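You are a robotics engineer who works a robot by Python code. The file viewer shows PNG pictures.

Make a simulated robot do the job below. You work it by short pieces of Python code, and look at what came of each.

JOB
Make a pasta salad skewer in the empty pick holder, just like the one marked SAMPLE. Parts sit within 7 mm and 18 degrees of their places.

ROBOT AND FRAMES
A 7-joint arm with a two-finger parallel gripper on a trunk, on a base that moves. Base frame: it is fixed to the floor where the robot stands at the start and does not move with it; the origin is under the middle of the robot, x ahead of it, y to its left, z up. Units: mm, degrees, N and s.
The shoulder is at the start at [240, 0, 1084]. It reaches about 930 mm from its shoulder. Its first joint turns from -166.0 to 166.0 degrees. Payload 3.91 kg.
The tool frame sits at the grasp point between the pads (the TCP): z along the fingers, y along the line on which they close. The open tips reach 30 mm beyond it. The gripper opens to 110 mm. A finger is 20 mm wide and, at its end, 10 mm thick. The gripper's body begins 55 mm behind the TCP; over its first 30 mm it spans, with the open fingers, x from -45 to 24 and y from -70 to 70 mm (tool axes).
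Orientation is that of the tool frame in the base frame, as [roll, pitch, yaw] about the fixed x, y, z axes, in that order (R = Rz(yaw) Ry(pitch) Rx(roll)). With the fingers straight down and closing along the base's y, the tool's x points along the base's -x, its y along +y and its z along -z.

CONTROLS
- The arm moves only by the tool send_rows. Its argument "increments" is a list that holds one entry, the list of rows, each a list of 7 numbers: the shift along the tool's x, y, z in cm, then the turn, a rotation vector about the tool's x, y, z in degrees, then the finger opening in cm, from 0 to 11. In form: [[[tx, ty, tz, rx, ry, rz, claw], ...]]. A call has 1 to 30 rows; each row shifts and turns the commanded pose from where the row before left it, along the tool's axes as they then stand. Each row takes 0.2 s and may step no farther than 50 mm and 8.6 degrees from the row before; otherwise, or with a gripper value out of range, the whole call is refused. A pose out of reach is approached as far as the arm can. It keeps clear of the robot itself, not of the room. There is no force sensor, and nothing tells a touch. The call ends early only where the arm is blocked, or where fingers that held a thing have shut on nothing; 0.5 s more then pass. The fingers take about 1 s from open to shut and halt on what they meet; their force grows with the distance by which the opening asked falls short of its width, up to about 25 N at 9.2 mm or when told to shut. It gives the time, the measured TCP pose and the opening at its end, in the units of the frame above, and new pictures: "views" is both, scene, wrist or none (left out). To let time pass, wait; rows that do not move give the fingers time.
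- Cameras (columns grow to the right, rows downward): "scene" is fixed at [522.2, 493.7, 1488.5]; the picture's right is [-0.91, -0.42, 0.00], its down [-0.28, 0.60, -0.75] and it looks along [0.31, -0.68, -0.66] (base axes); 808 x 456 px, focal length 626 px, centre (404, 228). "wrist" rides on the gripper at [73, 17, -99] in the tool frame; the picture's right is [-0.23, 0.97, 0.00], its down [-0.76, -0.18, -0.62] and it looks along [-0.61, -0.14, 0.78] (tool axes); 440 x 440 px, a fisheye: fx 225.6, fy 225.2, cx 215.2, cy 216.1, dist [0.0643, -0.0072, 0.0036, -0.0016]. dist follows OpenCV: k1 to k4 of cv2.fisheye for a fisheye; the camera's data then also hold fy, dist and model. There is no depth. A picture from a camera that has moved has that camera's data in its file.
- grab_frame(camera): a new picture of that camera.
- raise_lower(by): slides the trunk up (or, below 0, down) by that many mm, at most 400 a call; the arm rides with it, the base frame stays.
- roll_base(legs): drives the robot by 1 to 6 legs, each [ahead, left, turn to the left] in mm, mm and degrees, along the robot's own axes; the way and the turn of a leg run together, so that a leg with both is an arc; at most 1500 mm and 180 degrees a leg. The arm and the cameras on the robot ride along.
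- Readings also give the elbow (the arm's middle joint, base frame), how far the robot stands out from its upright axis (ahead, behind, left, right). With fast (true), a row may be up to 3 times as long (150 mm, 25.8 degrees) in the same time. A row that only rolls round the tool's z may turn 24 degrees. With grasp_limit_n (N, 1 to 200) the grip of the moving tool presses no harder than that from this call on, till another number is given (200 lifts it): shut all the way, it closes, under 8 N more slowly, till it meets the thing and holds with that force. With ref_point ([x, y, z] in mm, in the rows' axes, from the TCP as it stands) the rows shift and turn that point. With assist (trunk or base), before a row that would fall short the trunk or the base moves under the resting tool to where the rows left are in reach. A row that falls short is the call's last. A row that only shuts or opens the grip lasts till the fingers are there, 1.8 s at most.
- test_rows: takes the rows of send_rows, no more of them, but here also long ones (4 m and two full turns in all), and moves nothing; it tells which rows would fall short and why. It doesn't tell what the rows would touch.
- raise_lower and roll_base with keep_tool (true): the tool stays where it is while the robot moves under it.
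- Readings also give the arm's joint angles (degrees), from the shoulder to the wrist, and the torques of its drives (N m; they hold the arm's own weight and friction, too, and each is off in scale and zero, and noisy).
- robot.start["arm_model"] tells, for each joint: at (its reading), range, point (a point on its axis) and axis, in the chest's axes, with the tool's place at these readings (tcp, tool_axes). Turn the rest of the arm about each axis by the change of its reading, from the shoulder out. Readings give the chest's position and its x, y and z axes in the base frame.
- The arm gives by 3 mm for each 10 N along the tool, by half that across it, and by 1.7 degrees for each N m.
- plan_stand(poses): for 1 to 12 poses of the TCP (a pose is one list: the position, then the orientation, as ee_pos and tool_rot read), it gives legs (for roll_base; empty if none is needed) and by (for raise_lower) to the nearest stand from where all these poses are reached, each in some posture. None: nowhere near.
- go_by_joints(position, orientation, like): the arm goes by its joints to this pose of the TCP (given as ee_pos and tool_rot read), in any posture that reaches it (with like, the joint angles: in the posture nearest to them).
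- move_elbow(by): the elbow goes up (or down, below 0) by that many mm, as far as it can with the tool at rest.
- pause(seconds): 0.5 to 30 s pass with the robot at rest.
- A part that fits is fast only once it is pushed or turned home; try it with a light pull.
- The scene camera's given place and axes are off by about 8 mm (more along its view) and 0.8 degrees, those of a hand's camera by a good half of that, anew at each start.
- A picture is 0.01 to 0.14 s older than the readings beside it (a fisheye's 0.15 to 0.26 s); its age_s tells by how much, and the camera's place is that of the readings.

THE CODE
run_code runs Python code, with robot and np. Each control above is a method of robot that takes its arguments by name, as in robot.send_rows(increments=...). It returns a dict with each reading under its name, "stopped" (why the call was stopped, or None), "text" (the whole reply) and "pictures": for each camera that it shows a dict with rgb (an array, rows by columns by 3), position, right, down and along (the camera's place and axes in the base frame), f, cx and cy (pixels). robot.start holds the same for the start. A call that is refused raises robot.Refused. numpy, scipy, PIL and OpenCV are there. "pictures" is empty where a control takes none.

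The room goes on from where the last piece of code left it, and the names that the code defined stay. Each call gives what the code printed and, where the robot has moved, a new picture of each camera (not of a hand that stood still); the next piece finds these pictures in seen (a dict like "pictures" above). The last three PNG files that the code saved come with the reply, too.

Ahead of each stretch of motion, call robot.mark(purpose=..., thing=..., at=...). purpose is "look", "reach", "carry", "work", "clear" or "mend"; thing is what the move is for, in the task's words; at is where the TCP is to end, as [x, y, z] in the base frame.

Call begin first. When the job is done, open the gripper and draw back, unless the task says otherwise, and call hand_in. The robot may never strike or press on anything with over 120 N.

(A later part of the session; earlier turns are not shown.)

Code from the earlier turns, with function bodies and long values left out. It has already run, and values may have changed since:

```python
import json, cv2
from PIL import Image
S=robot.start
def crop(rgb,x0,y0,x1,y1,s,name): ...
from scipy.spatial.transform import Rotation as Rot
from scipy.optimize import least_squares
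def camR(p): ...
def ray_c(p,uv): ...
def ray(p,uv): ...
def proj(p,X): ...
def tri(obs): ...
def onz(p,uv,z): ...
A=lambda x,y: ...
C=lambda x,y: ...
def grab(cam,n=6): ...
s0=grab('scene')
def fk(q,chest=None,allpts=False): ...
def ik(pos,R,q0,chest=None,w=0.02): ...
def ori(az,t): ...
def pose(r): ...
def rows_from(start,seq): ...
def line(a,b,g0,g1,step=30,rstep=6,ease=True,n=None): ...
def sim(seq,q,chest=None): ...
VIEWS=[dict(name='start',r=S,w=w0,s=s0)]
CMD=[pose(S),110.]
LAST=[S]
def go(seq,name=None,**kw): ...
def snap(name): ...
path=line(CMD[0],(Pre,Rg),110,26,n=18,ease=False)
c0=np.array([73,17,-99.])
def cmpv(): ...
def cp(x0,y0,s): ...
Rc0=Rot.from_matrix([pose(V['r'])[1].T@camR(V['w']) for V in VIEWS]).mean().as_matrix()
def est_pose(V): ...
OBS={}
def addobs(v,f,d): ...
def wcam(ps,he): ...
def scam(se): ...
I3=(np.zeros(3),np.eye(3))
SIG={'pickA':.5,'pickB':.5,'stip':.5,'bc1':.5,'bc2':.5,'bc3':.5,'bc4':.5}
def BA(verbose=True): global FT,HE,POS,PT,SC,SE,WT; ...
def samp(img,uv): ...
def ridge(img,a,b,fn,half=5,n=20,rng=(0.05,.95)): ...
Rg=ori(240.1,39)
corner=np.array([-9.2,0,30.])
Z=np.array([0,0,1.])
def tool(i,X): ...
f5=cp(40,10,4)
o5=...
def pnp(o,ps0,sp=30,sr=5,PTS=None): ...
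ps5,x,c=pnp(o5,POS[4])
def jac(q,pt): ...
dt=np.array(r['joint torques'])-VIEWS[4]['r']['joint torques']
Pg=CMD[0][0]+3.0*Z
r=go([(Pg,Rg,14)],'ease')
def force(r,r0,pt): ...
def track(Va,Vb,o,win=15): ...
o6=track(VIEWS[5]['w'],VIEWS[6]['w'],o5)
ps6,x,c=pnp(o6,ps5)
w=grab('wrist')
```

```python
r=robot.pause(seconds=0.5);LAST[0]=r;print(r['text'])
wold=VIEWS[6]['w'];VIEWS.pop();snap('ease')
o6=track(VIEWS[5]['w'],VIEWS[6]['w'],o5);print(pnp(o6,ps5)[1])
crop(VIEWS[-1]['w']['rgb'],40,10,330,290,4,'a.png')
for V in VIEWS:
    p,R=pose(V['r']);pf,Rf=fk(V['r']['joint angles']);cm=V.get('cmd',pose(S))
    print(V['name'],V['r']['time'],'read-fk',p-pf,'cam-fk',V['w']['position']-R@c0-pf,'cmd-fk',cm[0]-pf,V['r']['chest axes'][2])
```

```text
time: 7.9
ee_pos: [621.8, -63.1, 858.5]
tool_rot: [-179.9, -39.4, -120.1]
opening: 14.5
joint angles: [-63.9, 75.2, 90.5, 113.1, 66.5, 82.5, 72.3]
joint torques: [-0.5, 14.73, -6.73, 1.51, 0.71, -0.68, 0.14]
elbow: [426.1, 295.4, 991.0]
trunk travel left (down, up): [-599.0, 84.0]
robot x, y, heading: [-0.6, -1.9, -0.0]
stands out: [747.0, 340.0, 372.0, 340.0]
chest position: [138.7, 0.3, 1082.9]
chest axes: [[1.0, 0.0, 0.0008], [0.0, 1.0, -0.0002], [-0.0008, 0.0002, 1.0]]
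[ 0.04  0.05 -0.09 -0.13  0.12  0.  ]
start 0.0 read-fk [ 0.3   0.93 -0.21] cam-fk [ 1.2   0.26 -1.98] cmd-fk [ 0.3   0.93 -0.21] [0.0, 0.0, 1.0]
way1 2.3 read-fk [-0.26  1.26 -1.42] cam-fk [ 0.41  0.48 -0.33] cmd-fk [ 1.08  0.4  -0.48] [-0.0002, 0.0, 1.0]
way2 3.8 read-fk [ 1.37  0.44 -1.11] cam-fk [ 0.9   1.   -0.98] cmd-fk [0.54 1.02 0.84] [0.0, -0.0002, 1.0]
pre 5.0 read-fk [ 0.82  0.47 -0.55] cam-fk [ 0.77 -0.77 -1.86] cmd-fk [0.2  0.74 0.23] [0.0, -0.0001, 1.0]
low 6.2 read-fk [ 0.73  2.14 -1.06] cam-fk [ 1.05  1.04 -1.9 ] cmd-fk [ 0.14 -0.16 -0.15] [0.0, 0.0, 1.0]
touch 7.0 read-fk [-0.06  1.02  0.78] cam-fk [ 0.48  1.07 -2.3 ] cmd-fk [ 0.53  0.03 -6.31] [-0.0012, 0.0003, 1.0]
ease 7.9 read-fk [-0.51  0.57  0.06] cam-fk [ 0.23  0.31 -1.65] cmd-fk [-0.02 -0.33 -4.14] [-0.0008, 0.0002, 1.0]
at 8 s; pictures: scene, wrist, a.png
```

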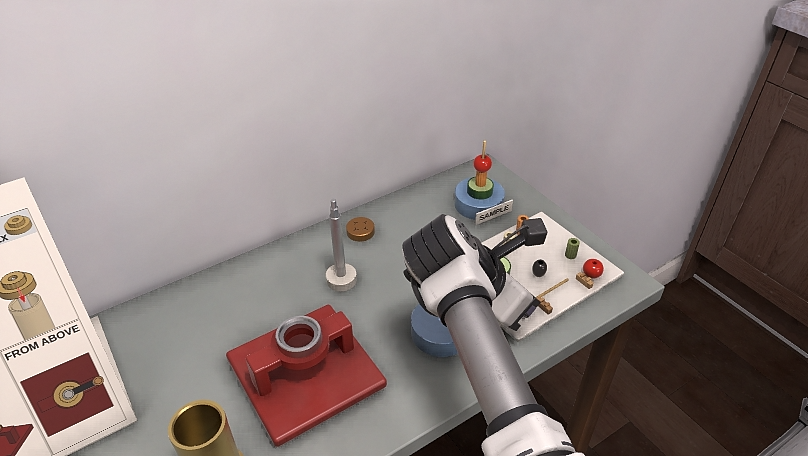

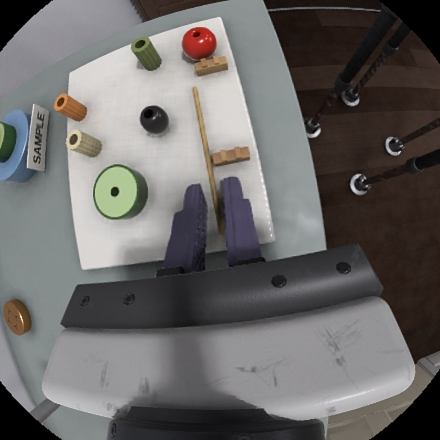

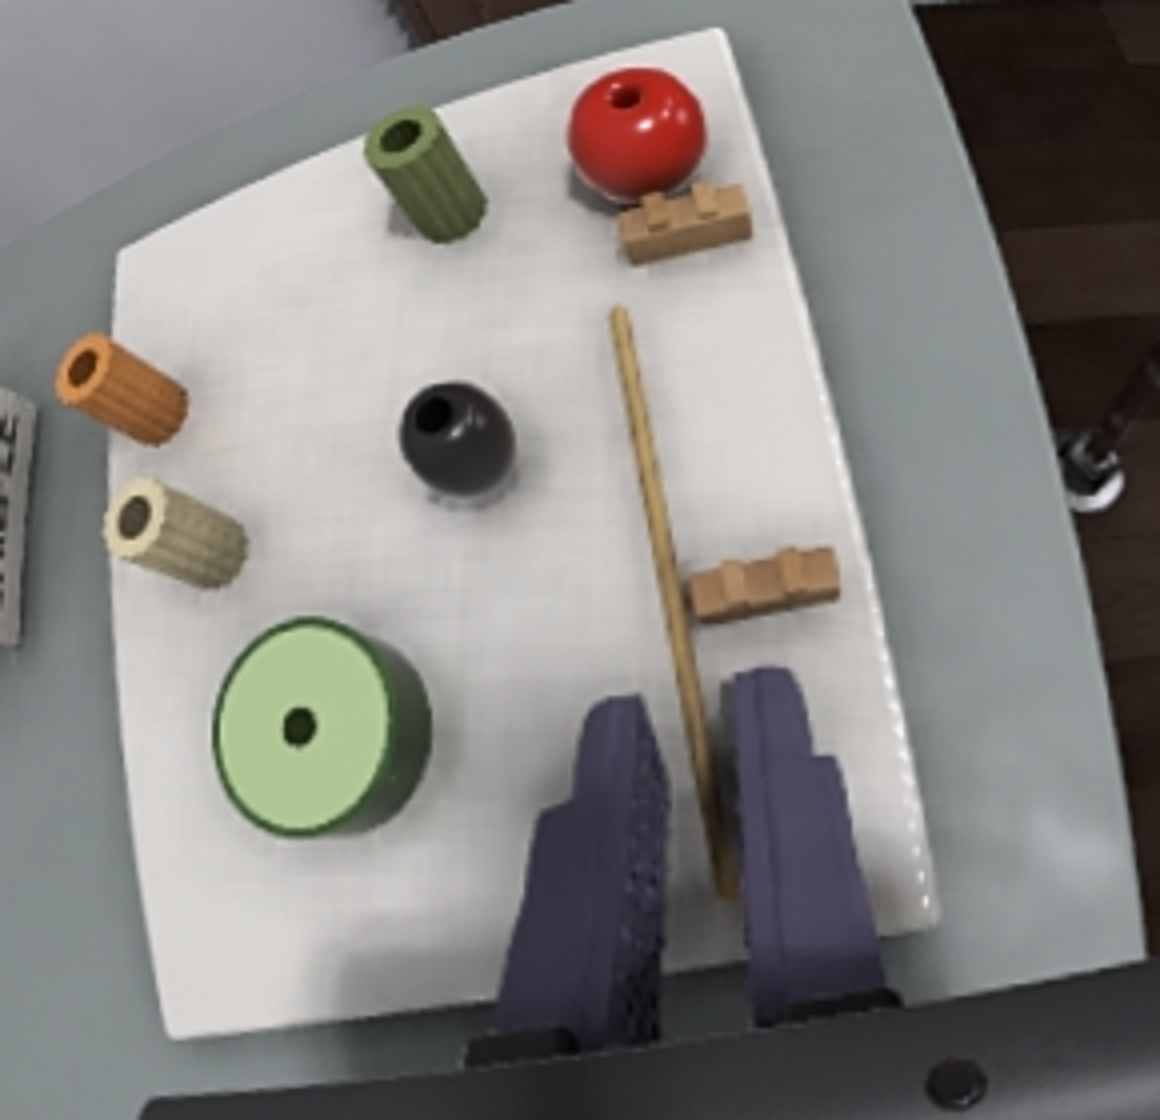

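```python
CH=np.array(S['chest position'])+np.array([.55,.7,-.8])
def est_pose(V):
    p,R=pose(V['r']);w=V['w'];pf,Rf=fk(V['r']['joint angles'],CH)
    Rm=Rot.from_matrix([R,Rf,camR(w)@Rc0.T]).mean().as_matrix()
    pc=w['position']-Rm@c0
    return (p+pc+2*pf)/4,Rm
for k,v in o5.items(): OBS[(5,k)]=v
for k,v in o6.items(): OBS[(6,k)]=v
addobs(6,f5,dict(fL=(640,694),fR=(733,675)))
FING=('fL','fR','fLb','fRb')
def BA(verbose=True,sp=.4,sr=.07,lag=1e-6,intr=1e-6):
    global HE,SE,PT,POS,FT,SC,WT,DD
    names=sorted({k for v,k in OBS if k not in FING});nv=len(VIEWS)
    P0=[est_pose(V) for V in VIEWS]
    def cam0(v): return scam(np.zeros(6)) if v=='scene' else wcam(P0[v],np.zeros(6))
    X0=np.array([PT[n] if n in PT else tri([(cam0(v),uv) for (v,k),uv in OBS.items() if k==n])[0] for n in names])
    dv=np.r_[path[1][0]-path[0][0],np.degrees(Rot.from_matrix(path[1][1]@path[0][1].T).as_rotvec())]
    LG=np.zeros((nv,6));LG[1:4]=dv;LG[4,:3]=(VIEWS[4]['cmd'][0]-VIEWS[3]['cmd'][0])*.2
    def unpack(x):
        he,se,ft=x[:6],x[6:12],x[12:22];d=x[22:22+6*nv].reshape(nv,6);X=dict(zip(names,x[22+6*nv:].reshape(-1,3)));e=d-ft[4]*LG
        ps=[(P0[i][0]+e[i,:3],Rot.from_rotvec(np.radians(e[i,3:])).as_matrix()@P0[i][1]) for i in range(nv)]
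        return he,se,ft,d,X,ps
    def f(x,show=False):
        he,se,ft,d,X,ps=unpack(x);cams={i:wcam(ps[i],he) for i in range(nv)};ct=wcam(I3,he);res=[]
        for c in [*cams.values(),ct]:
            c['f']=c['f']*(1+ft[5]/100);c['fy']=c['fy']*(1+ft[5]/100);c['cx']=c['cx']+ft[6];c['cy']=c['cy']+ft[7];c['dist']=c['dist']+np.array([ft[8]/100,0,0,0])
        cams['scene']=scam(se);cams['scene']['f']*=1+ft[9]/100
        for (v,k),uv in OBS.items():
            if k in X: e=proj(cams[v],X[k])-uv;s=SIG.get(k,.2)
            else:
                o=VIEWS[v]['r']['opening']/2+ft[2]
                e=proj(ct,[ft[3]+ft[0]*(-1 if k[-1]=='b' else 1),o*(1 if k[1]=='R' else -1),ft[1]])-uv;s=1.5 if k[-1]=='b' else .4
            if show and np.linalg.norm(e)>1.5*s: print(v,k,e)
            res+=list(e/s)
        zb=np.array([X[k][2] for k in('bc1','bc2','bc3','bc4')]);zp=np.array([X[k][2] for k in('orange','green','beige')])
        return np.r_[res,he[:3]/3,he[3:]/.4,se[:3]/6,se[3:]/.6,(d[:,:3]/sp).ravel(),(d[:,3:]/sr).ravel(),(zb-zb.mean())/.3,(zp-zp.mean())/.2,(ft[1]-30)/.7,ft[2]/1,ft[3]/.5,ft[4]/lag,ft[5:]/intr]
    x0=np.r_[np.zeros(12),9,30,np.zeros(8),np.zeros(6*nv),X0.ravel()]
    r=least_squares(f,x0,loss='soft_l1',f_scale=2,x_scale='jac');HE,SE,FT,d,PT,POS=unpack(r.x);SC=scam(SE);WT=wcam(I3,HE);DD=d
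    sd=np.sqrt(np.diag(np.linalg.inv(r.jac.T@r.jac)))
    if verbose:
        f(r.x,True);print('cost',r.cost,len(r.fun),'HE',HE,sd[:6],'\nSE',SE,'\nFT',FT,sd[12:22]);print(d)
        if verbose>1:
            for i,n in enumerate(names): print(n,PT[n],sd[22+6*nv+3*i:][:3])
        print('board',np.linalg.norm(PT['bc1']-PT['bc2']),np.linalg.norm(PT['bc1']-PT['bc3']),PT['bc1'][2],'pick',np.linalg.norm(PT['pickA']-PT['pickB']),PT['pickB'][2],'corner',POS[6][0]+POS[6][1]@corner,'hole',PT['hole'],'\n')
BA(1,lag=1);BA(1,sp=2,sr=.3);BA(1,sp=2,sr=.3,intr=1)
```

```text
scene bc2 [-1.19  0.02]
0 olive [-0.04  0.31]
2 olive [-0.21  0.29]
2 fR [-0.49  0.35]
3 orange [-0.46  0.35]
0 fL [-0.22  0.83]
4 bc2 [-0.04  0.83]
4 fLb [-0.42 -2.32]
cost 65.17450485280635 296 HE [ 7.62  2.4  -3.27 -0.14  0.16  0.19] [0.75 0.3  0.89 0.11 0.11 0.11] 
SE [ -2.75   4.62 -10.41   0.42  -0.4   -0.04] 
FT [ 9.14 29.92  0.73 -0.24  0.07 -0.    0.   -0.   -0.   -0.  ] [0.31 0.67 0.14 0.48 0.02 0.   0.   0.   0.   0.  ]
[[-0.15  0.1   0.07  0.03 -0.   -0.  ]
 [ 0.6  -0.4   0.09 -0.02 -0.05 -0.04]
 [-0.25  0.14 -0.4   0.04  0.04 -0.09]
 [ 0.5   0.6   0.06  0.   -0.01  0.18]
 [-0.04 -1.62  2.25 -0.05  0.01 -0.01]
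 [-0.03  0.16 -0.13  0.02 -0.02  0.01]
 [-0.52  0.19 -0.54  0.    0.02 -0.01]]
board 208.32315748463475 168.60411313219254 824.6930700457439 pick 120.35330183340677 828.2180422088801 corner [616.07 -73.26 828.09] hole [700.84  -1.2  845.78] 

scene bc2 [-1.05  0.04]
0 olive [-0.03  0.31]
0 tomc [-0.3  0. ]
2 fR [-0.49  0.39]
3 orange [-0.32  0.26]
0 fL [-0.23  0.72]
cost 40.20852733556216 296 HE [ 7.82  2.46 -3.14 -0.09  0.17  0.14] [0.85 0.51 0.94 0.18 0.18 0.15] 
SE [ -2.43   4.95 -10.22   0.44  -0.28   0.07] 
FT [ 9.22 30.06  0.73 -0.12  0.   -0.    0.    0.    0.    0.  ] [0.33 0.68 0.14 0.49 0.   0.   0.   0.   0.   0.  ]
[[-0.01  0.19 -0.25  0.07 -0.06 -0.  ]
 [ 0.85 -1.23  0.59  0.08 -0.09 -0.22]
 [ 0.14 -0.37 -0.01  0.08  0.18 -0.37]
 [-0.24  0.41  0.27 -0.04 -0.19  0.14]
 [ 0.08 -1.17  2.55 -0.03  0.1   0.06]
 [-0.08  0.79 -0.59  0.07 -0.01  0.13]
 [-0.46  0.81 -1.37 -0.1   0.11  0.07]]
board 208.46119853601678 168.7477041765914 824.1469164638838 pick 120.443974734031 827.67213227989 corner [616.1  -72.7  827.28] hole [700.83  -0.61 845.07] 

scene bc2 [-1.03  0.02]
0 olive [-0.03  0.31]
2 fR [-0.49  0.38]
3 orange [-0.32  0.26]
0 fL [-0.21  0.73]
cost 39.88801568751026 296 HE [ 7.32  2.41 -2.64 -0.08  0.18  0.14] [1.06 0.55 1.21 0.22 0.25 0.17] 
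SE [-2.48  5.44 -9.88  0.44 -0.28  0.07] 
FT [ 9.21 30.04  0.73 -0.13  0.   -0.47  0.07  0.06  0.28 -0.07] [0.33 0.68 0.14 0.49 0.   0.64 0.86 0.85 0.44 0.72]
[[ 0.21 -0.05 -0.32  0.05 -0.06 -0.04]
 [ 0.93 -1.32  0.39  0.08 -0.08 -0.23]
 [ 0.07 -0.36 -0.12  0.07  0.16 -0.37]
 [-0.27  0.46  0.24 -0.03 -0.18  0.14]
 [ 0.02 -1.1   2.69 -0.03  0.1   0.05]
 [-0.14  0.87 -0.43  0.08  0.    0.13]
 [-0.53  0.89 -1.21 -0.1   0.12  0.07]]
board 208.751123650074 169.03488873693064 824.172746665128 pick 120.63119916517257 827.681730409826 corner [616.03 -72.62 827.44] hole [700.91  -0.45 845.06]
at 8 s; pictures: none, as the robot has not moved
```

```python
BA(0,sp=1.2,sr=.2)
Pg=CMD[0][0]+1.0*Z
robot.mark(purpose='reach',thing='pick',at=[float(x) for x in Pg])
r=go([(Pg,Rg,0)]*5,'grip')
print(force(r,VIEWS[4]['r'],corner))
crop(VIEWS[-1]['w']['rgb'],140,70,300,260,6,'a.png')
```

```text
t 9.5 pos [623.2 -63.7 857.7] err [0.91 0.3  2.4 ] rot err [-0.13  0.17 -0.26] open 2.5
 q [-63.6, 75.3, 90.5, 113.0, 66.5, 82.5, 72.1] tq [-1.11, 15.05, -6.98, 2.24, 0.05, 0.22, 0.05] elbow [426.1, 295.8, 992.2] chest [140.0, 0.2, 1083.2]
(array([ 1.82, -0.27,  6.91]), array([ 0.15, -0.03, -0.09, -0.03,  0.01,  0.03, -0.  ]))
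at 10 s; pictures: scene, wrist, a.png
```

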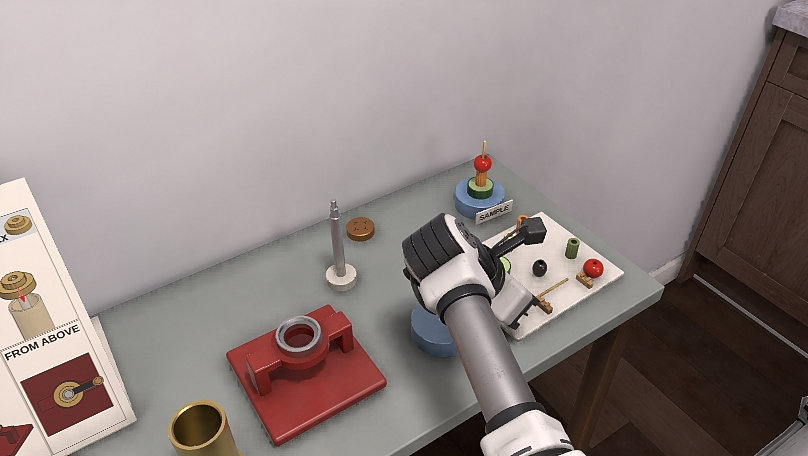

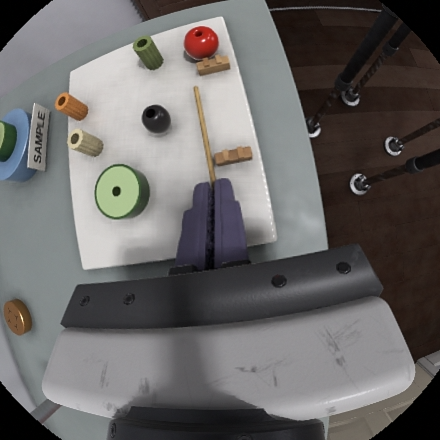

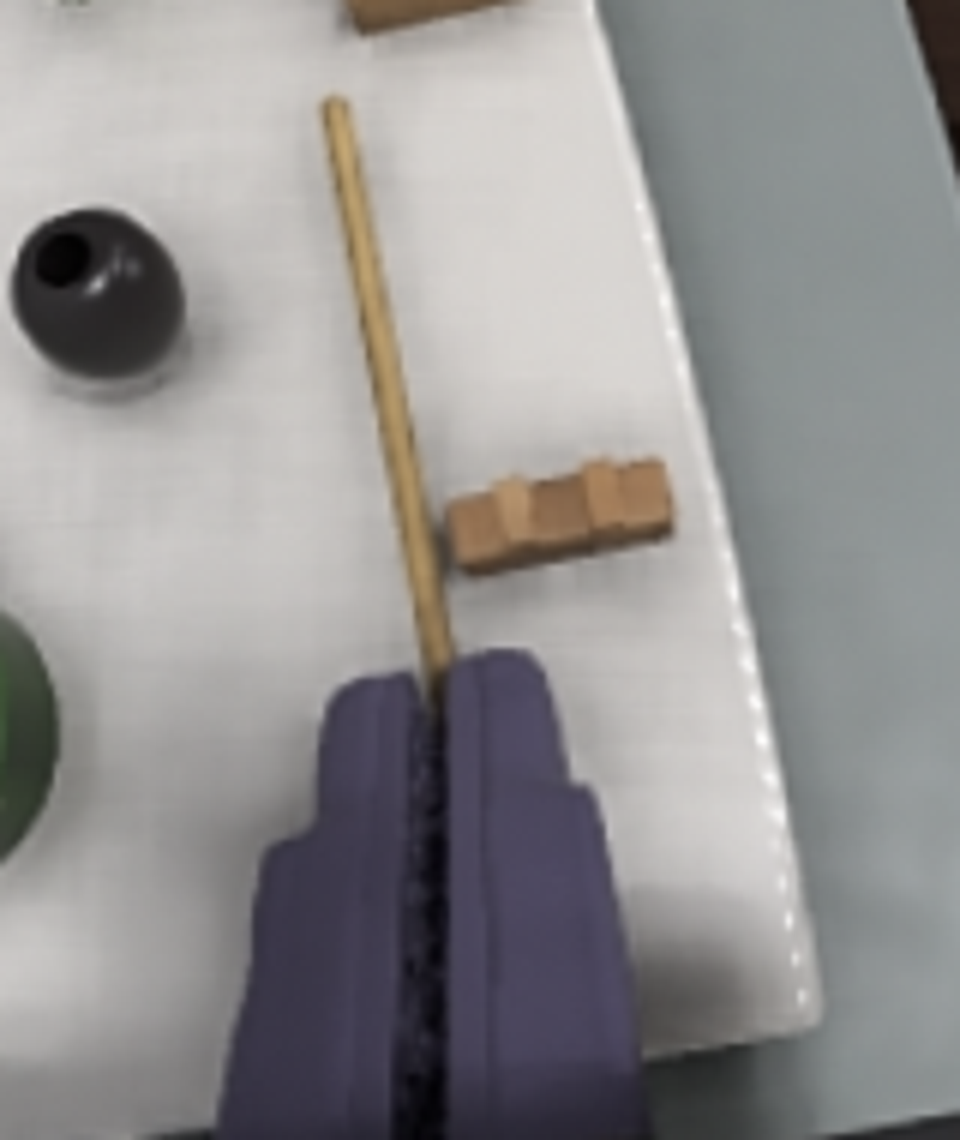

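```python
Ri=ori(215,-51);tipT=np.array([64.3,0,90.8])
Pi=PT['hole']+12*Z-Ri@tipT;print(Pi)
robot.mark(purpose='carry',thing='pick',at=[float(x) for x in Pi-33*Z])
hold=lambda seq,n=1:seq+[seq[-1]]*n
r=go(hold(line(CMD[0],(Pg+35*Z,Rg),0,0,n=4)),'lift')
crop(VIEWS[-1]['w']['rgb'],140,70,300,260,6,'a.png')
crop(VIEWS[-1]['s']['rgb'],480,230,620,350,8,'b.png')
```

```text
[676.13 -17.88 964.19]
t 10.7 pos [622.8 -64.3 890.2] err [ 0.51 -0.3  -0.1 ] rot err [ 0.02  0.44 -0.32] open 2.5
 q [-63.1, 77.6, 87.1, 113.9, 63.4, 84.0, 69.7] tq [-0.82, 15.71, -10.14, 1.56, -0.8, -0.36, 0.11] elbow [429.6, 298.5, 1009.5] chest [140.3, 0.2, 1083.1]
at 11 s; pictures: scene, wrist, a.png, b.png
```

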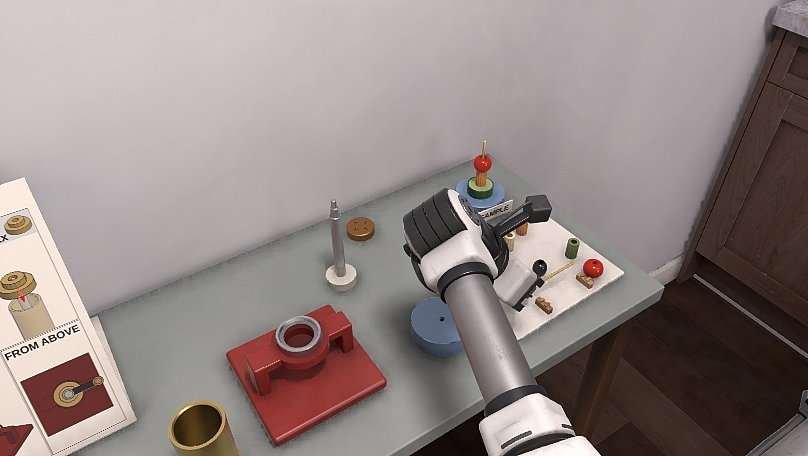

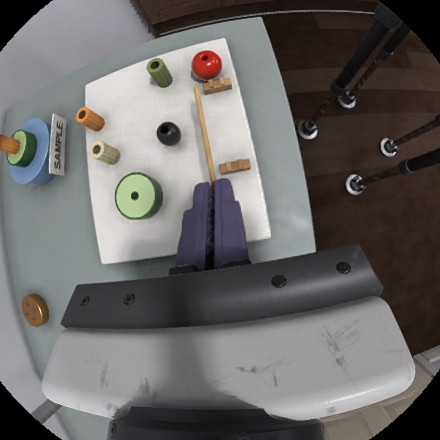

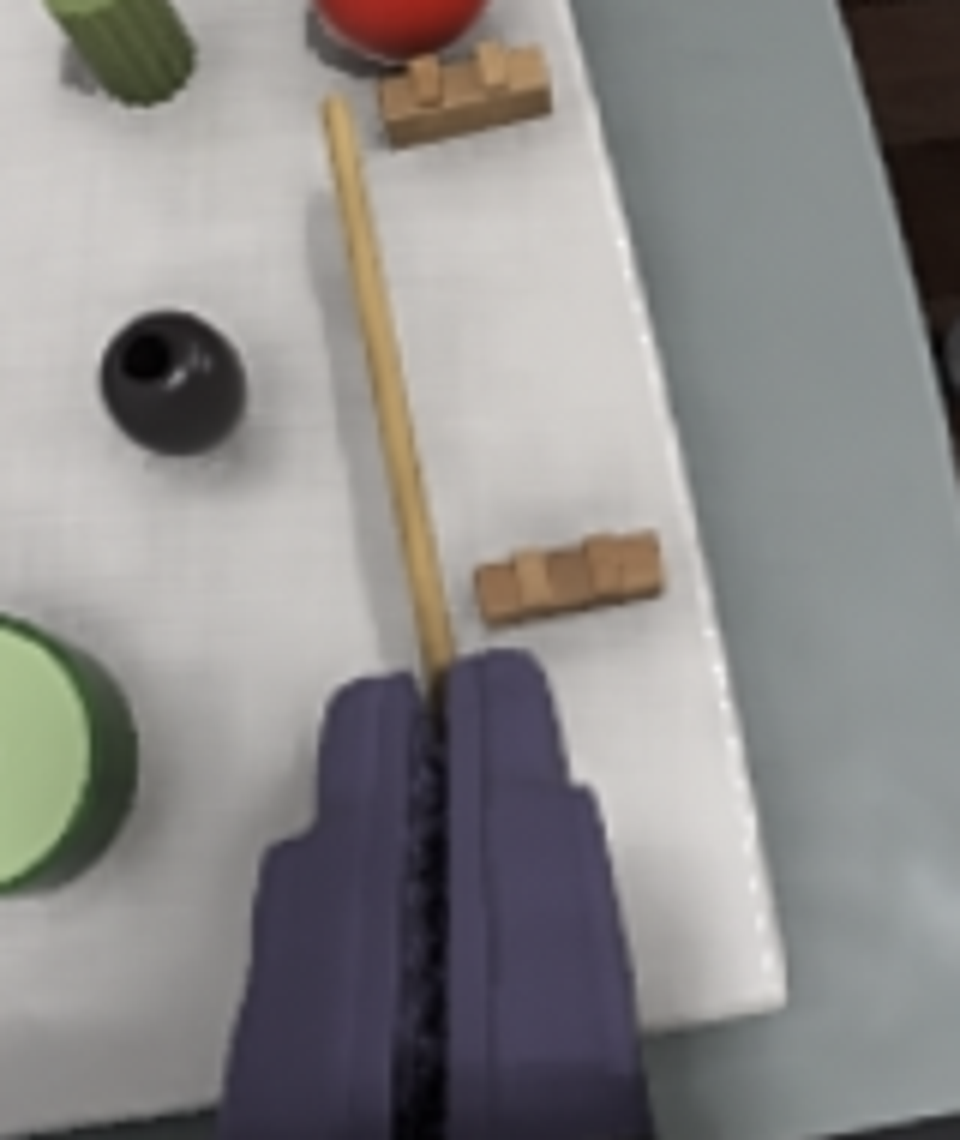

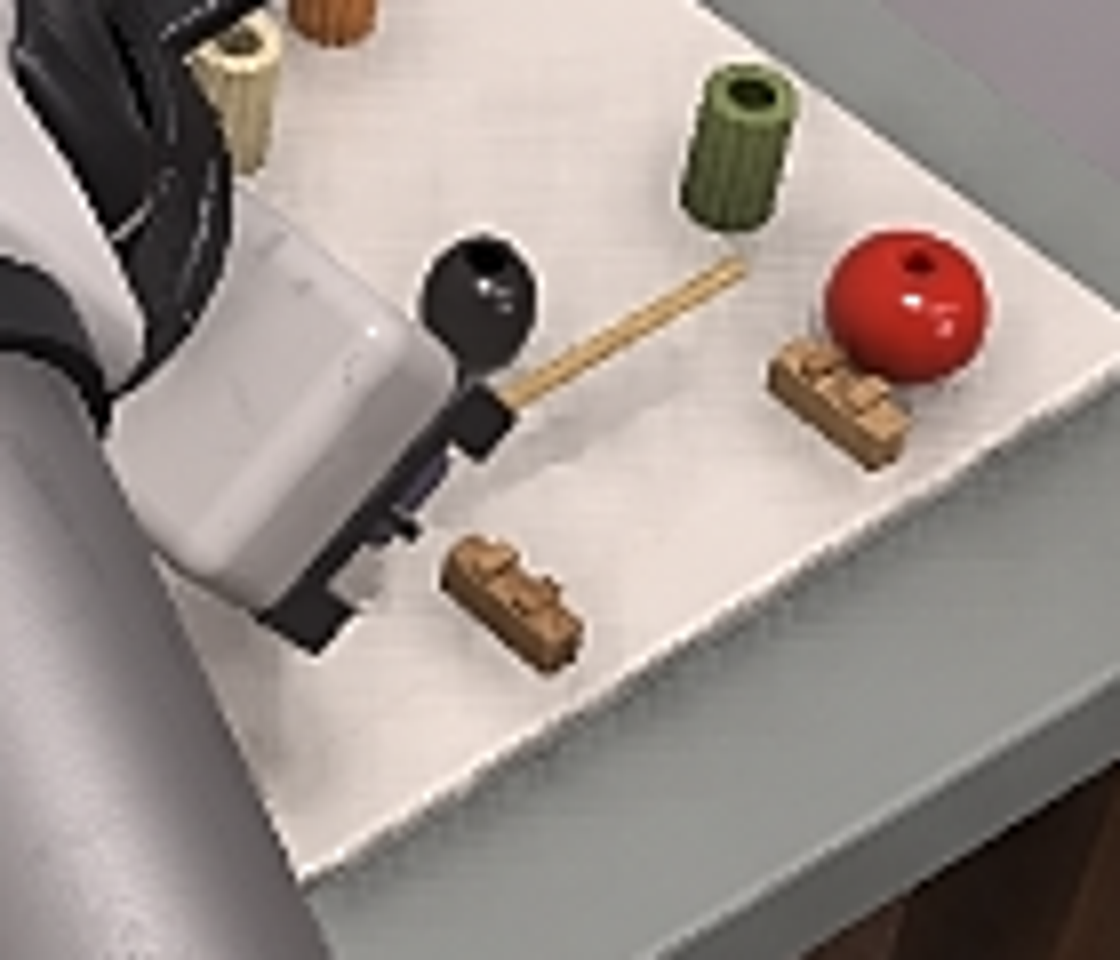

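```python
def arc(a,b,ref,g0,g1,up=0,n=20,rs=(0,1)):
    (p,R),(p2,R2)=a,b;A_=p+R@ref;B_=p2+R2@ref;rv=Rot.from_matrix(R.T@R2).as_rotvec();out=[]
    for i in range(1,n+1):
        s=i/n;s=.4*s+.6*(3*s*s-2*s**3);sr=np.clip((s-rs[0])/(rs[1]-rs[0]),0,1);Rs=R@Rot.from_rotvec(rv*sr).as_matrix()
        out.append((A_+(B_-A_)*s+Z*up*np.sin(np.pi*s)-Rs@ref,Rs,g0+(g1-g0)*s))
    return out
Ri=ori(212,-50.5);Pi=PT['hole']+16*Z-Ri@tipT
seq=arc(CMD[0],(Pi,Ri),tipT,0,0,up=28,n=20)
print(robot.test_rows(increments=[rows_from(CMD[0],seq)])['text'])
q=np.array(r['joint angles'])
for i,(p,R,g) in enumerate(seq):
    q,e=ik(p,R,q)
    if i%3==1: print(q,'tip',p+R@tipT,'cam',p+R@c0,'elbow',fk(q,allpts=True)[2][3])
```

```text
every row is in reach
[-62.42  80.7   85.47 114.51  65.2   84.75  69.56] tip [ 576.39 -147.98  865.22] cam [ 610.25  -52.79 1027.03] elbow [ 435.13  297.96 1028.79]
[-60.5   87.86  82.18 115.92  69.29  86.87  69.25] tip [ 594.45 -126.58  876.38] cam [ 607.09  -59.12 1054.37] elbow [ 446.9   295.01 1075.6 ]
[-58.79  95.99  79.68 118.71  76.14  88.94  69.07] tip [617.85 -98.86 886.27] cam [ 598.21  -68.15 1073.51] elbow [ 454.13  286.61 1128.07]
[-57.53 103.2   79.69 123.68  86.24  90.08  68.03] tip [643.4  -68.6  888.12] cam [ 585.28  -75.79 1069.67] elbow [ 455.94  274.79 1172.56]
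[-56.01 108.63  83.27 130.18  99.11  90.82  64.84] tip [667.87 -39.61 880.63] cam [ 573.11  -77.61 1041.77] elbow [ 458.28  261.12 1203.12]
[-53.4  112.08  89.95 135.85 112.49  92.64  60.14] tip [688.07 -15.68 869.35] cam [ 565.6   -73.04 1003.88] elbow [ 466.49  245.68 1219.6 ]
[-50.62 113.61  96.34 138.92 122.17  95.08  56.46] tip [700.79  -0.61 861.08] cam [562.89 -66.74 975.09] elbow [ 476.65  232.85 1224.86]
at 11 s; pictures: scene, wrist
```

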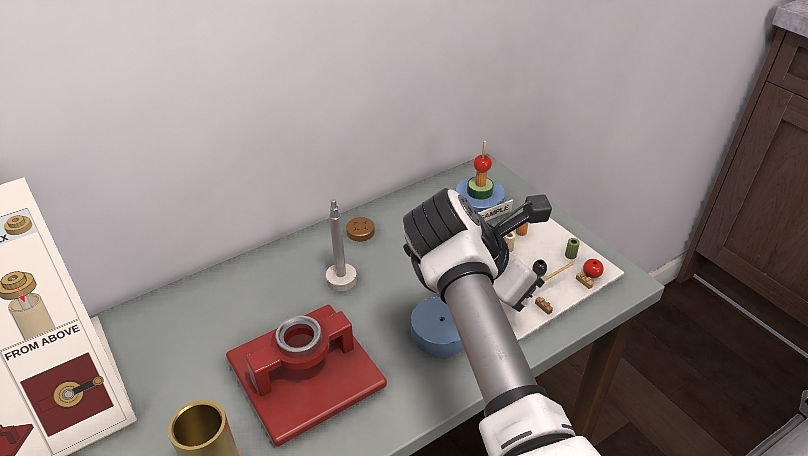

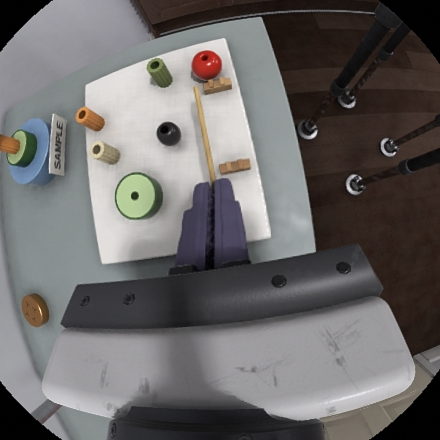

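```python
robot.mark(purpose='carry',thing='pick',at=[float(x) for x in Pi-38*Z])
r=go(hold(seq),'above')
crop(VIEWS[-1]['w']['rgb'],140,30,280,200,7,'a.png')
crop(VIEWS[-1]['s']['rgb'],390,220,510,365,8,'b.png')
```

```text
t 15.1 pos [676.2 -16.6 967.1] err [ 0.14 -0.53 -1.35] rot err [ 0.11 -0.05 -0.22] open 2.5
 q [-50.8, 111.3, 95.2, 138.9, 123.1, 97.1, 57.9] tq [-1.75, 14.46, -8.2, -1.31, 0.71, 0.27, 0.08] elbow [479.6, 238.4, 1211.9] chest [140.3, 0.2, 1082.9]
at 15 s; pictures: scene, wrist, a.png, b.png
```

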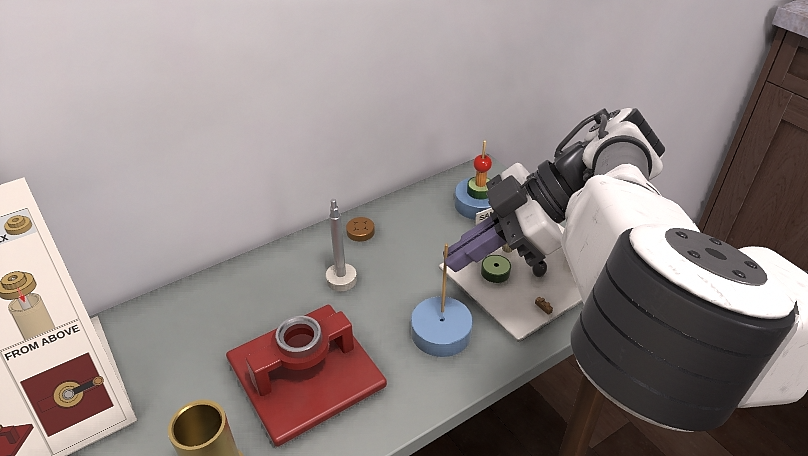

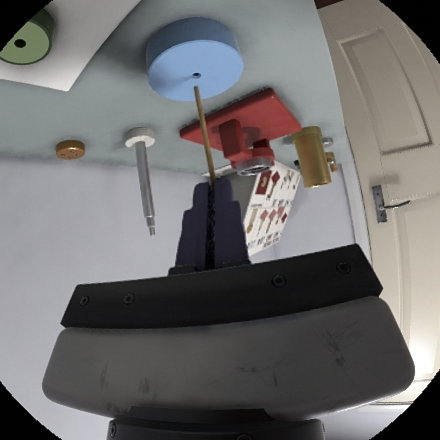

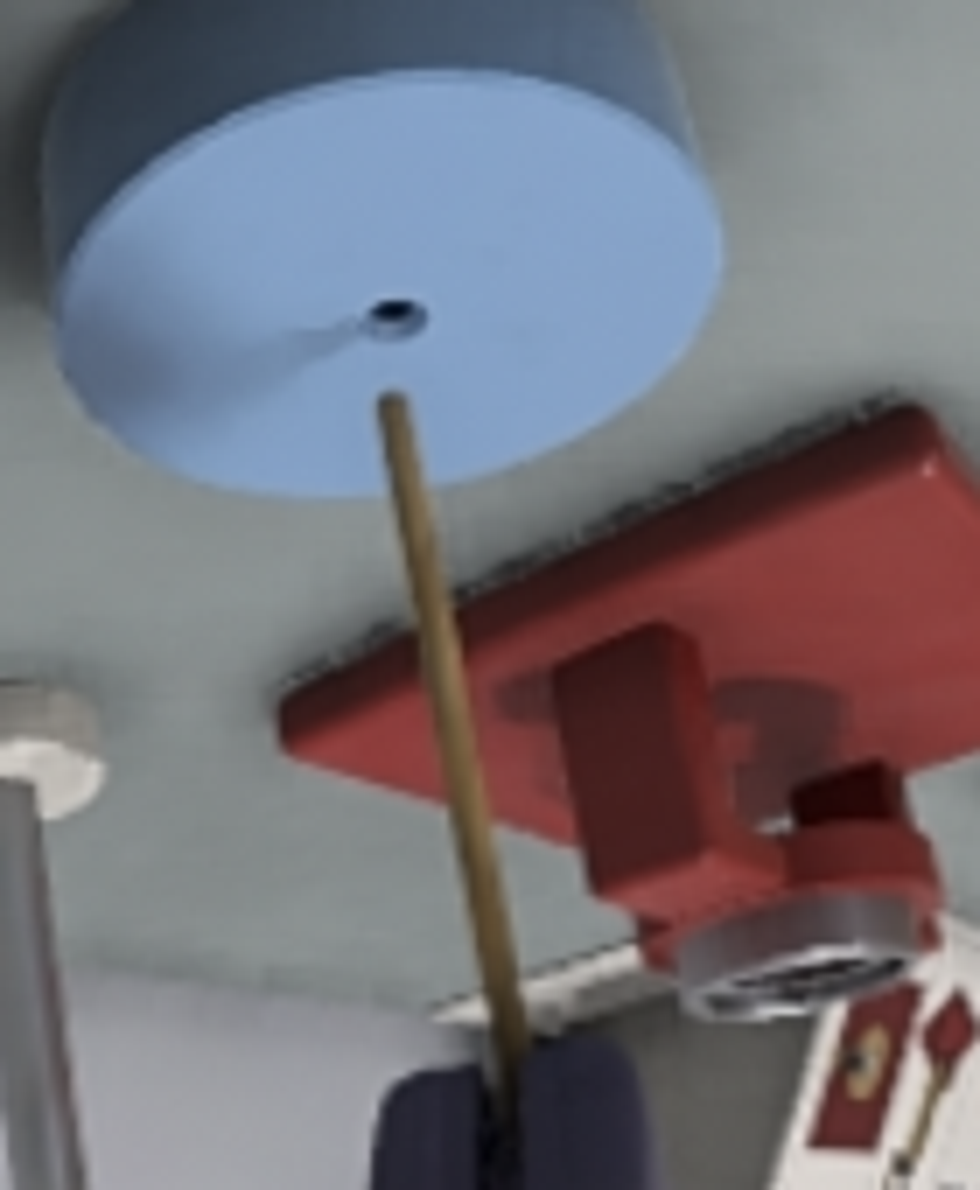

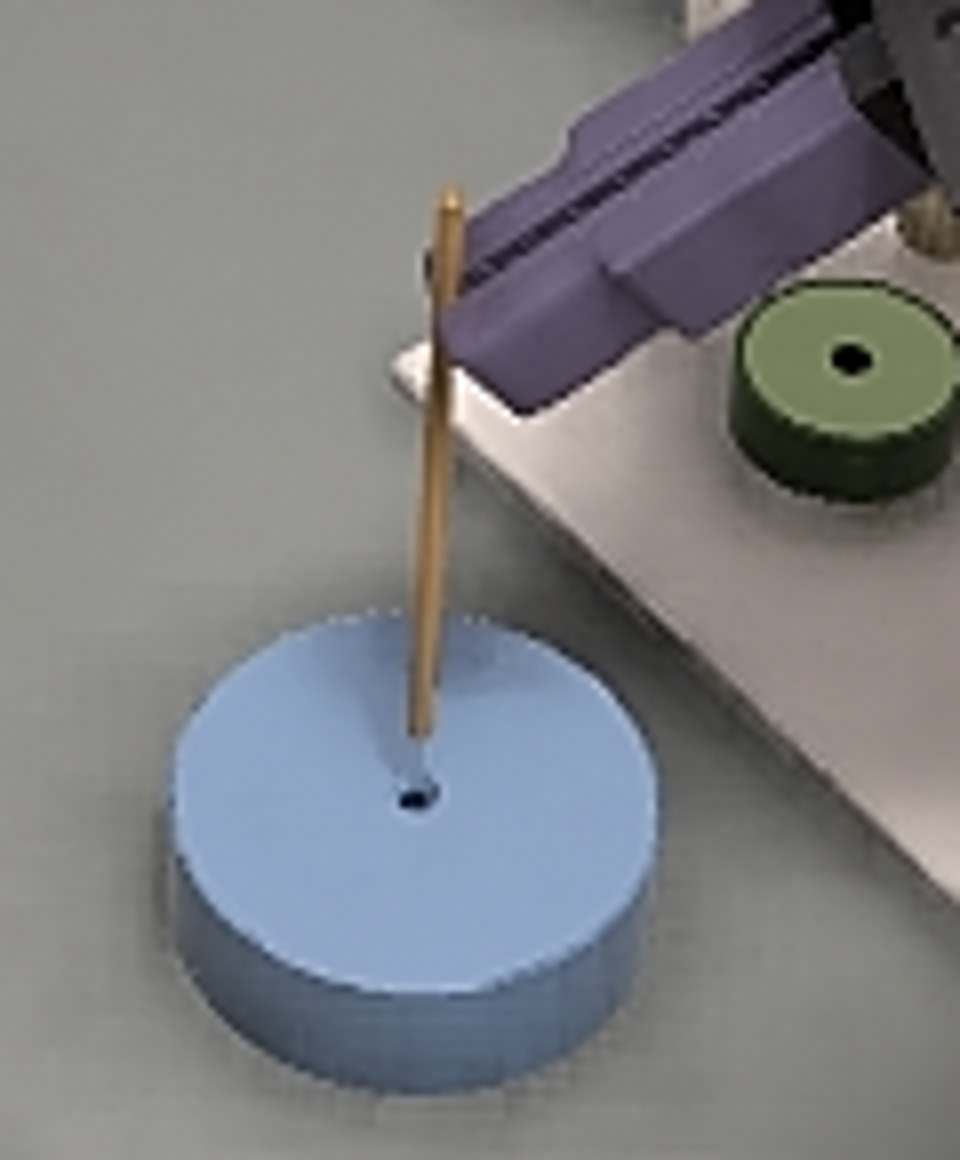

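```python
iv=len(VIEWS)-1;print(iv)
fw=cp(140,30,7);fs=cp(390,220,8)
crop(VIEWS[iv]['w']['rgb'],0,0,320,250,4,'a.png')
crop(s0['rgb'],215,185,485,450,4,'b.png')
def zoom(img,c,h,s,pts=(),lines=(),gain=1):
    x0,y0=int(round(c[0]))-h,int(round(c[1]))-h
    a=np.clip(img[y0:y0+2*h,x0:x0+2*h].astype(np.float32)*gain,0,255)
    a=np.clip(cv2.resize(a,None,fx=s,fy=s,interpolation=cv2.INTER_CUBIC),0,255).astype(np.uint8)
    T=lambda q:np.round(((np.asarray(q)-[x0,y0]+.5)*s-.5)*16).astype(np.int32)
    for q in pts: cv2.circle(a,tuple(int(v) for v in T(q)),40,(255,0,255),-1,cv2.LINE_AA,4)
    for l in lines: cv2.polylines(a,[T(l)],False,(255,255,0),1,cv2.LINE_AA,4)
    return a
th=np.linspace(0,2*np.pi,73)
circ=lambda c,r:np.asarray(c)+r*np.stack([np.cos(th),np.sin(th),0*th],1)
hw=fw(396,319);hs=OBS[('scene','hole')]
cw=wcam(est_pose(VIEWS[iv]),HE);H,e=tri([(cw,hw),(SC,hs)]);print(H,e)
Image.fromarray(np.hstack([zoom(VIEWS[iv]['w']['avg'],hw,12,24,[hw],[proj(cw,circ(onz(cw,hw,H[2]),4))]),zoom(s0['avg'],hs,12,24,[hs],[proj(SC,circ(onz(SC,hs,H[2]),4))])])).save('c.png')
```

```text
9
[700.66   1.05 848.18] [0.84 0.84]
at 15 s; pictures: a.png, b.png, c.png
```

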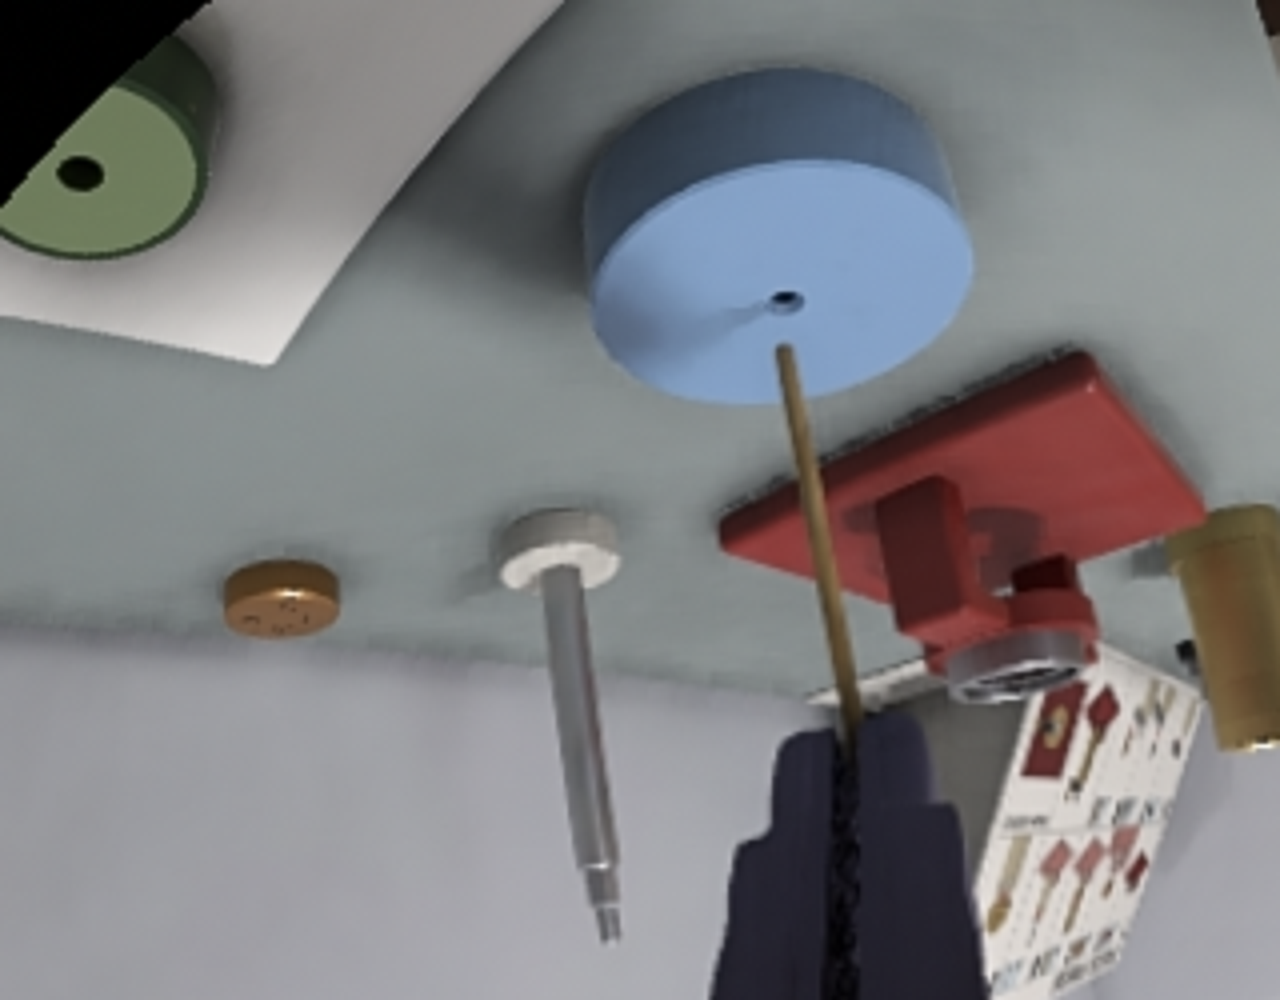

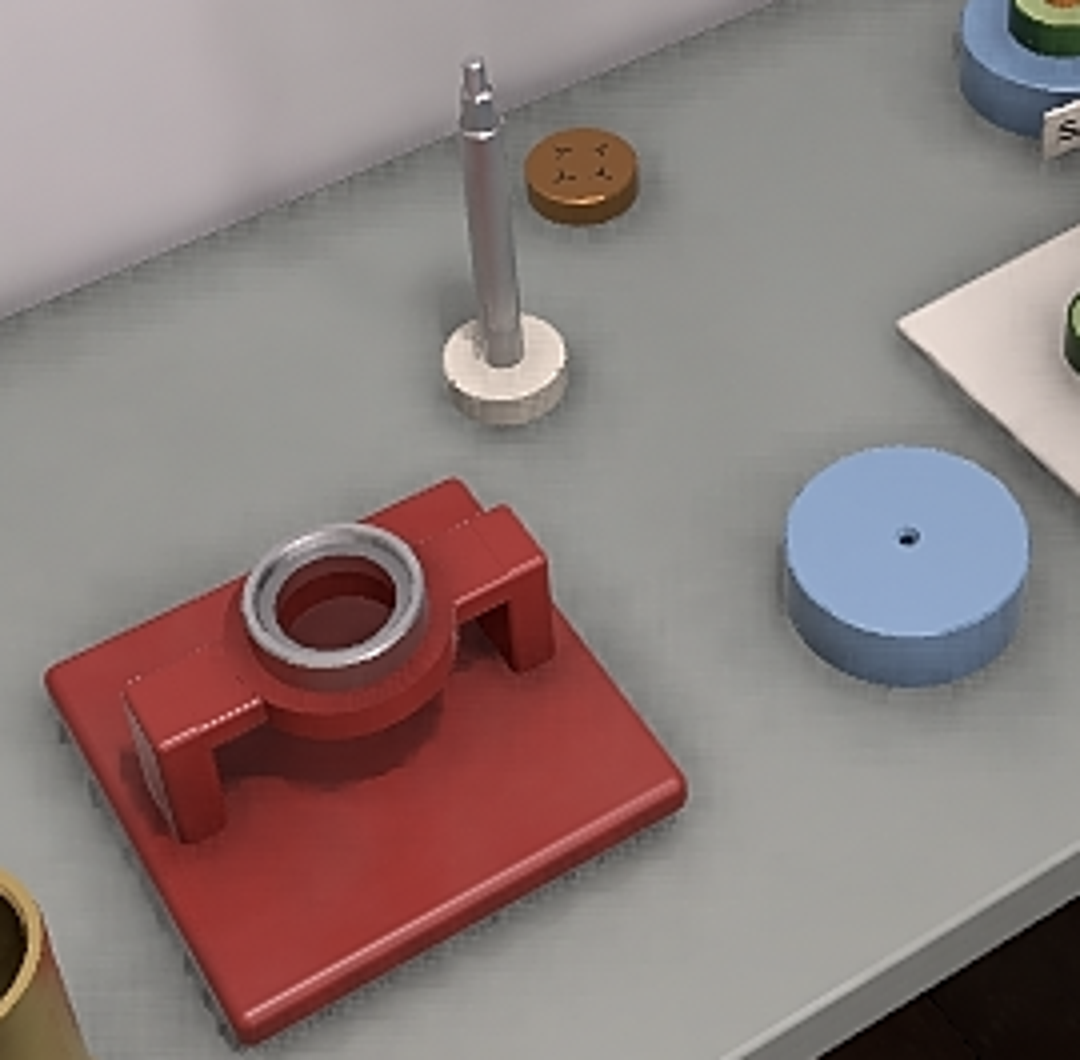

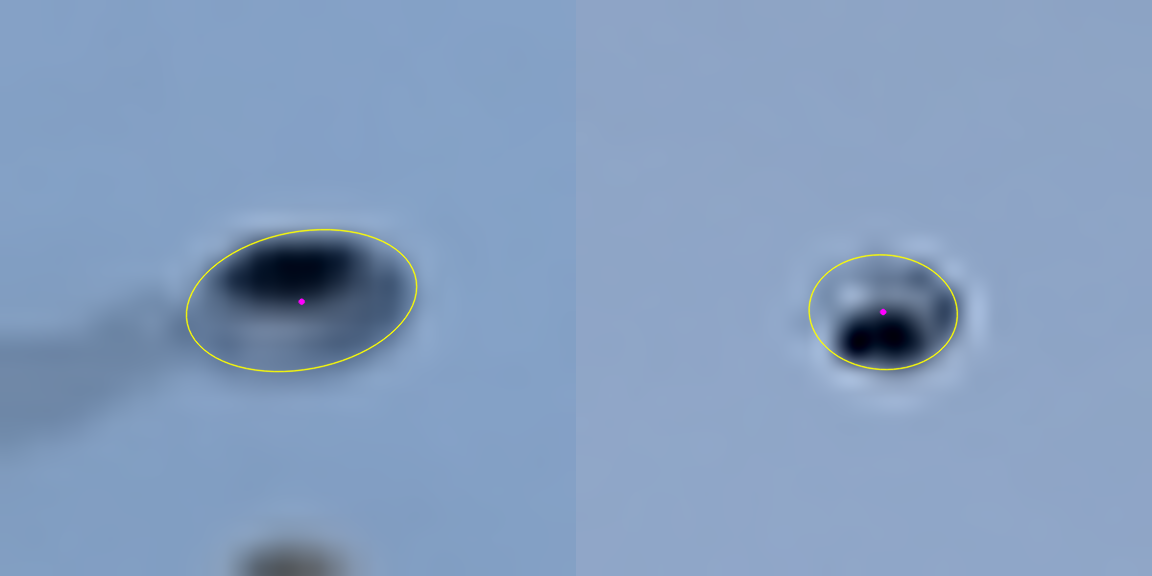

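```python
for v in (7,8):
    base={k:proj(wcam(est_pose(VIEWS[v]),HE),PT[k]) for k in o5}
    src=6 if v==7 else 3
    o=track(VIEWS[src]['w'],VIEWS[v]['w'],{k:OBS[(src,k)] for k in('orange','beige','green','tom','olive','cuc','bc1','bc3','bc4','bc2')},win=11)
    for k,q in o.items():
        if np.linalg.norm(q-base[k])<4: OBS[(v,k)]=q
addobs(9,cp(0,0,4),dict(cuc=(81,173),bc4=(274,367),pintop=(610,941),button=(282,610),pinbase=(561,567)));OBS[(9,'hole')]=hw
addobs('scene',cp(215,185,4),dict(pintop=(473,65),button=(582,167),pinbase=(505,357)))
OBS.pop((0,'hole'))
SIG.update(pintop=.5,button=.6,pinbase=.6)
BA(2,sp=1.2,sr=.2)
def plane(c,uvs):
    D=np.array([ray(c,q)[1] for q in uvs]);n=np.linalg.svd(D)[2][-1];return n,n@c['position'],(D@n)*c['f']
yel=lambda c:c[...,0]-c[...,2]
def pickline(V,cw,sa,sb):
    u1,_=ridge(V['w']['avg'],fw(392,392),fw(410,485),yel,half=6,n=6,rng=(.2,.95))
    u2,_=ridge(VIEWS[8]['w']['avg'],fw(392,392),fw(512,1040),yel,half=7,n=14,rng=(.15,.95))
    n1,d1,r1=plane(cw,np.r_[u1,u2])
    u3,_=ridge(V['s']['avg'],sa,sb,yel,half=4.5,n=30,rng=(.04,.96));u3=np.r_[u3[:16],u3[-2:]]
    n2,d2,r2=plane(SC,u3)
    print('res',r1,r2)
    d=np.cross(n1,n2);d/=d[2]
    at=lambda z:np.linalg.solve(np.array([n1,n2,Z]),[d1,d2,z])
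    return at,d,(n1,n2)
cw=wcam(POS[9],HE)
at,d,ns=pickline(VIEWS[9],cw,fs(420,738),fs(452,195))
tip,e=tri([(cw,fw(392,397)),(SC,fs(420,734))]);print('tip',tip,e,'in tool',tool(9,tip))
print('lean deg',np.degrees(d[:2]),'tip-hole',at(tip[2])-PT['hole'],'line at hole',at(PT['hole'][2])-PT['hole'])
print(proj(cw,PT['hole'])-hw,proj(SC,PT['hole'])-hs)
```

```text
scene bc2 [-1.41  0.13]
0 olive [-0.03  0.35]
0 tomc [-0.31 -0.  ]
2 olive [-0.17  0.27]
3 orange [-0.35  0.27]
0 fL [-0.12  0.81]
4 bc2 [-0.13  1.03]
7 bc2 [ 0.72 -1.12]
8 beige [0.09 0.29]
9 bc4 [ 0.64 -0.41]
cost 61.62642387582861 362 HE [ 7.95  2.29 -4.   -0.2   0.2   0.17] [0.71 0.4  0.75 0.14 0.14 0.12] 
SE [-2.36  2.44 -7.27  0.64 -0.36 -0.02] 
FT [ 9.22 29.66  0.79 -0.11  0.   -0.    0.    0.   -0.    0.  ] [0.31 0.63 0.13 0.46 0.   0.   0.   0.   0.   0.  ]
[[ 0.28  0.47 -0.08  0.05 -0.07 -0.02]
 [ 0.92 -0.85  0.82  0.04 -0.12 -0.26]
 [-0.07 -0.25  0.37  0.06  0.07 -0.39]
 [-0.06  0.2   0.71 -0.04 -0.15  0.04]
 [ 0.11 -1.38  3.09 -0.05  0.04 -0.02]
 [ 0.01  0.58 -0.01  0.07 -0.04  0.03]
 [-0.4   0.59 -0.69 -0.06  0.06 -0.01]
 [-0.31  0.65 -0.87 -0.07 -0.04  0.15]
 [-0.11  0.86 -1.44  0.16  0.05  0.14]
 [-0.22 -1.23 -0.69 -0.14  0.19  0.13]]
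bc1 [ 498.85 -205.47  825.79] [0.67 0.78 1.08]
bc2 [603.2  -25.15 825.84] [0.61 0.7  1.1 ]
bc3 [ 644.67 -289.65  825.88] [0.79 1.04 1.09]
bc4 [ 748.62 -108.98  825.85] [1.03 0.7  1.09]
beige [ 667.24 -183.28  854.59] [0.67 0.66 0.98]
button [ 891.03 -134.12  829.64] [1.96 1.47 1.74]
cuc [ 668.31 -128.95  841.66] [0.67 0.62 1.04]
green [ 577.79 -207.82  854.59] [0.57 0.66 0.96]
hole [700.8   -0.64 847.31] [0.83 0.94 1.08]
olive [ 610.7  -150.78  850.8 ] [0.56 0.61 0.99]
orange [ 659.53 -227.34  854.49] [0.69 0.71 0.97]
pickA [629.13 -52.53 829.36] [0.69 0.72 1.43]
pickB [ 569.06 -156.65  829.28] [0.59 0.74 1.22]
pinbase [867.04 -29.27 833.57] [1.67 1.25 1.58]
pintop [867.23 -30.41 969.04] [1.5  1.24 1.31]
stip [ 743.75 -271.68  945.27] [1.42 1.54 1.44]
stom [ 744.03 -272.56  902.49] [0.97 0.89 1.04]
tom [ 541.02 -181.47  850.21] [0.56 0.65 0.98]
tomc [ 541.12 -181.35  839.07] [0.57 0.67 1.03]
board 208.33881591846452 168.3806987044199 825.7881973210293 pick 120.20109831279328 829.2781888195638 corner [616.17 -72.89 827.94] hole [700.8   -0.64 847.31] 

res [ 0.02  0.09  0.15  0.1   0.17  0.16 -0.17 -0.2  -0.11 -0.19 -0.13 -0.06 -0.05 -0.04 -0.03  0.05  0.1   0.05  0.03  0.07] [ 0.02  0.01 -0.   -0.05 -0.05 -0.04 -0.01 -0.05  0.06  0.05  0.03  0.02  0.02 -0.05 -0.    0.06  0.01 -0.05]
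tip [701.14  -2.96 859.06] [0.12 0.12] in tool [65.07 -0.33 91.49]
lean deg [-0.34 -0.25] tip-hole [ 0.21 -2.41 11.75] line at hole [ 0.28 -2.36  0.  ]
[-0.03  0.04] [0.04 0.07]
at 15 s; pictures: none, as the robot has not moved
```

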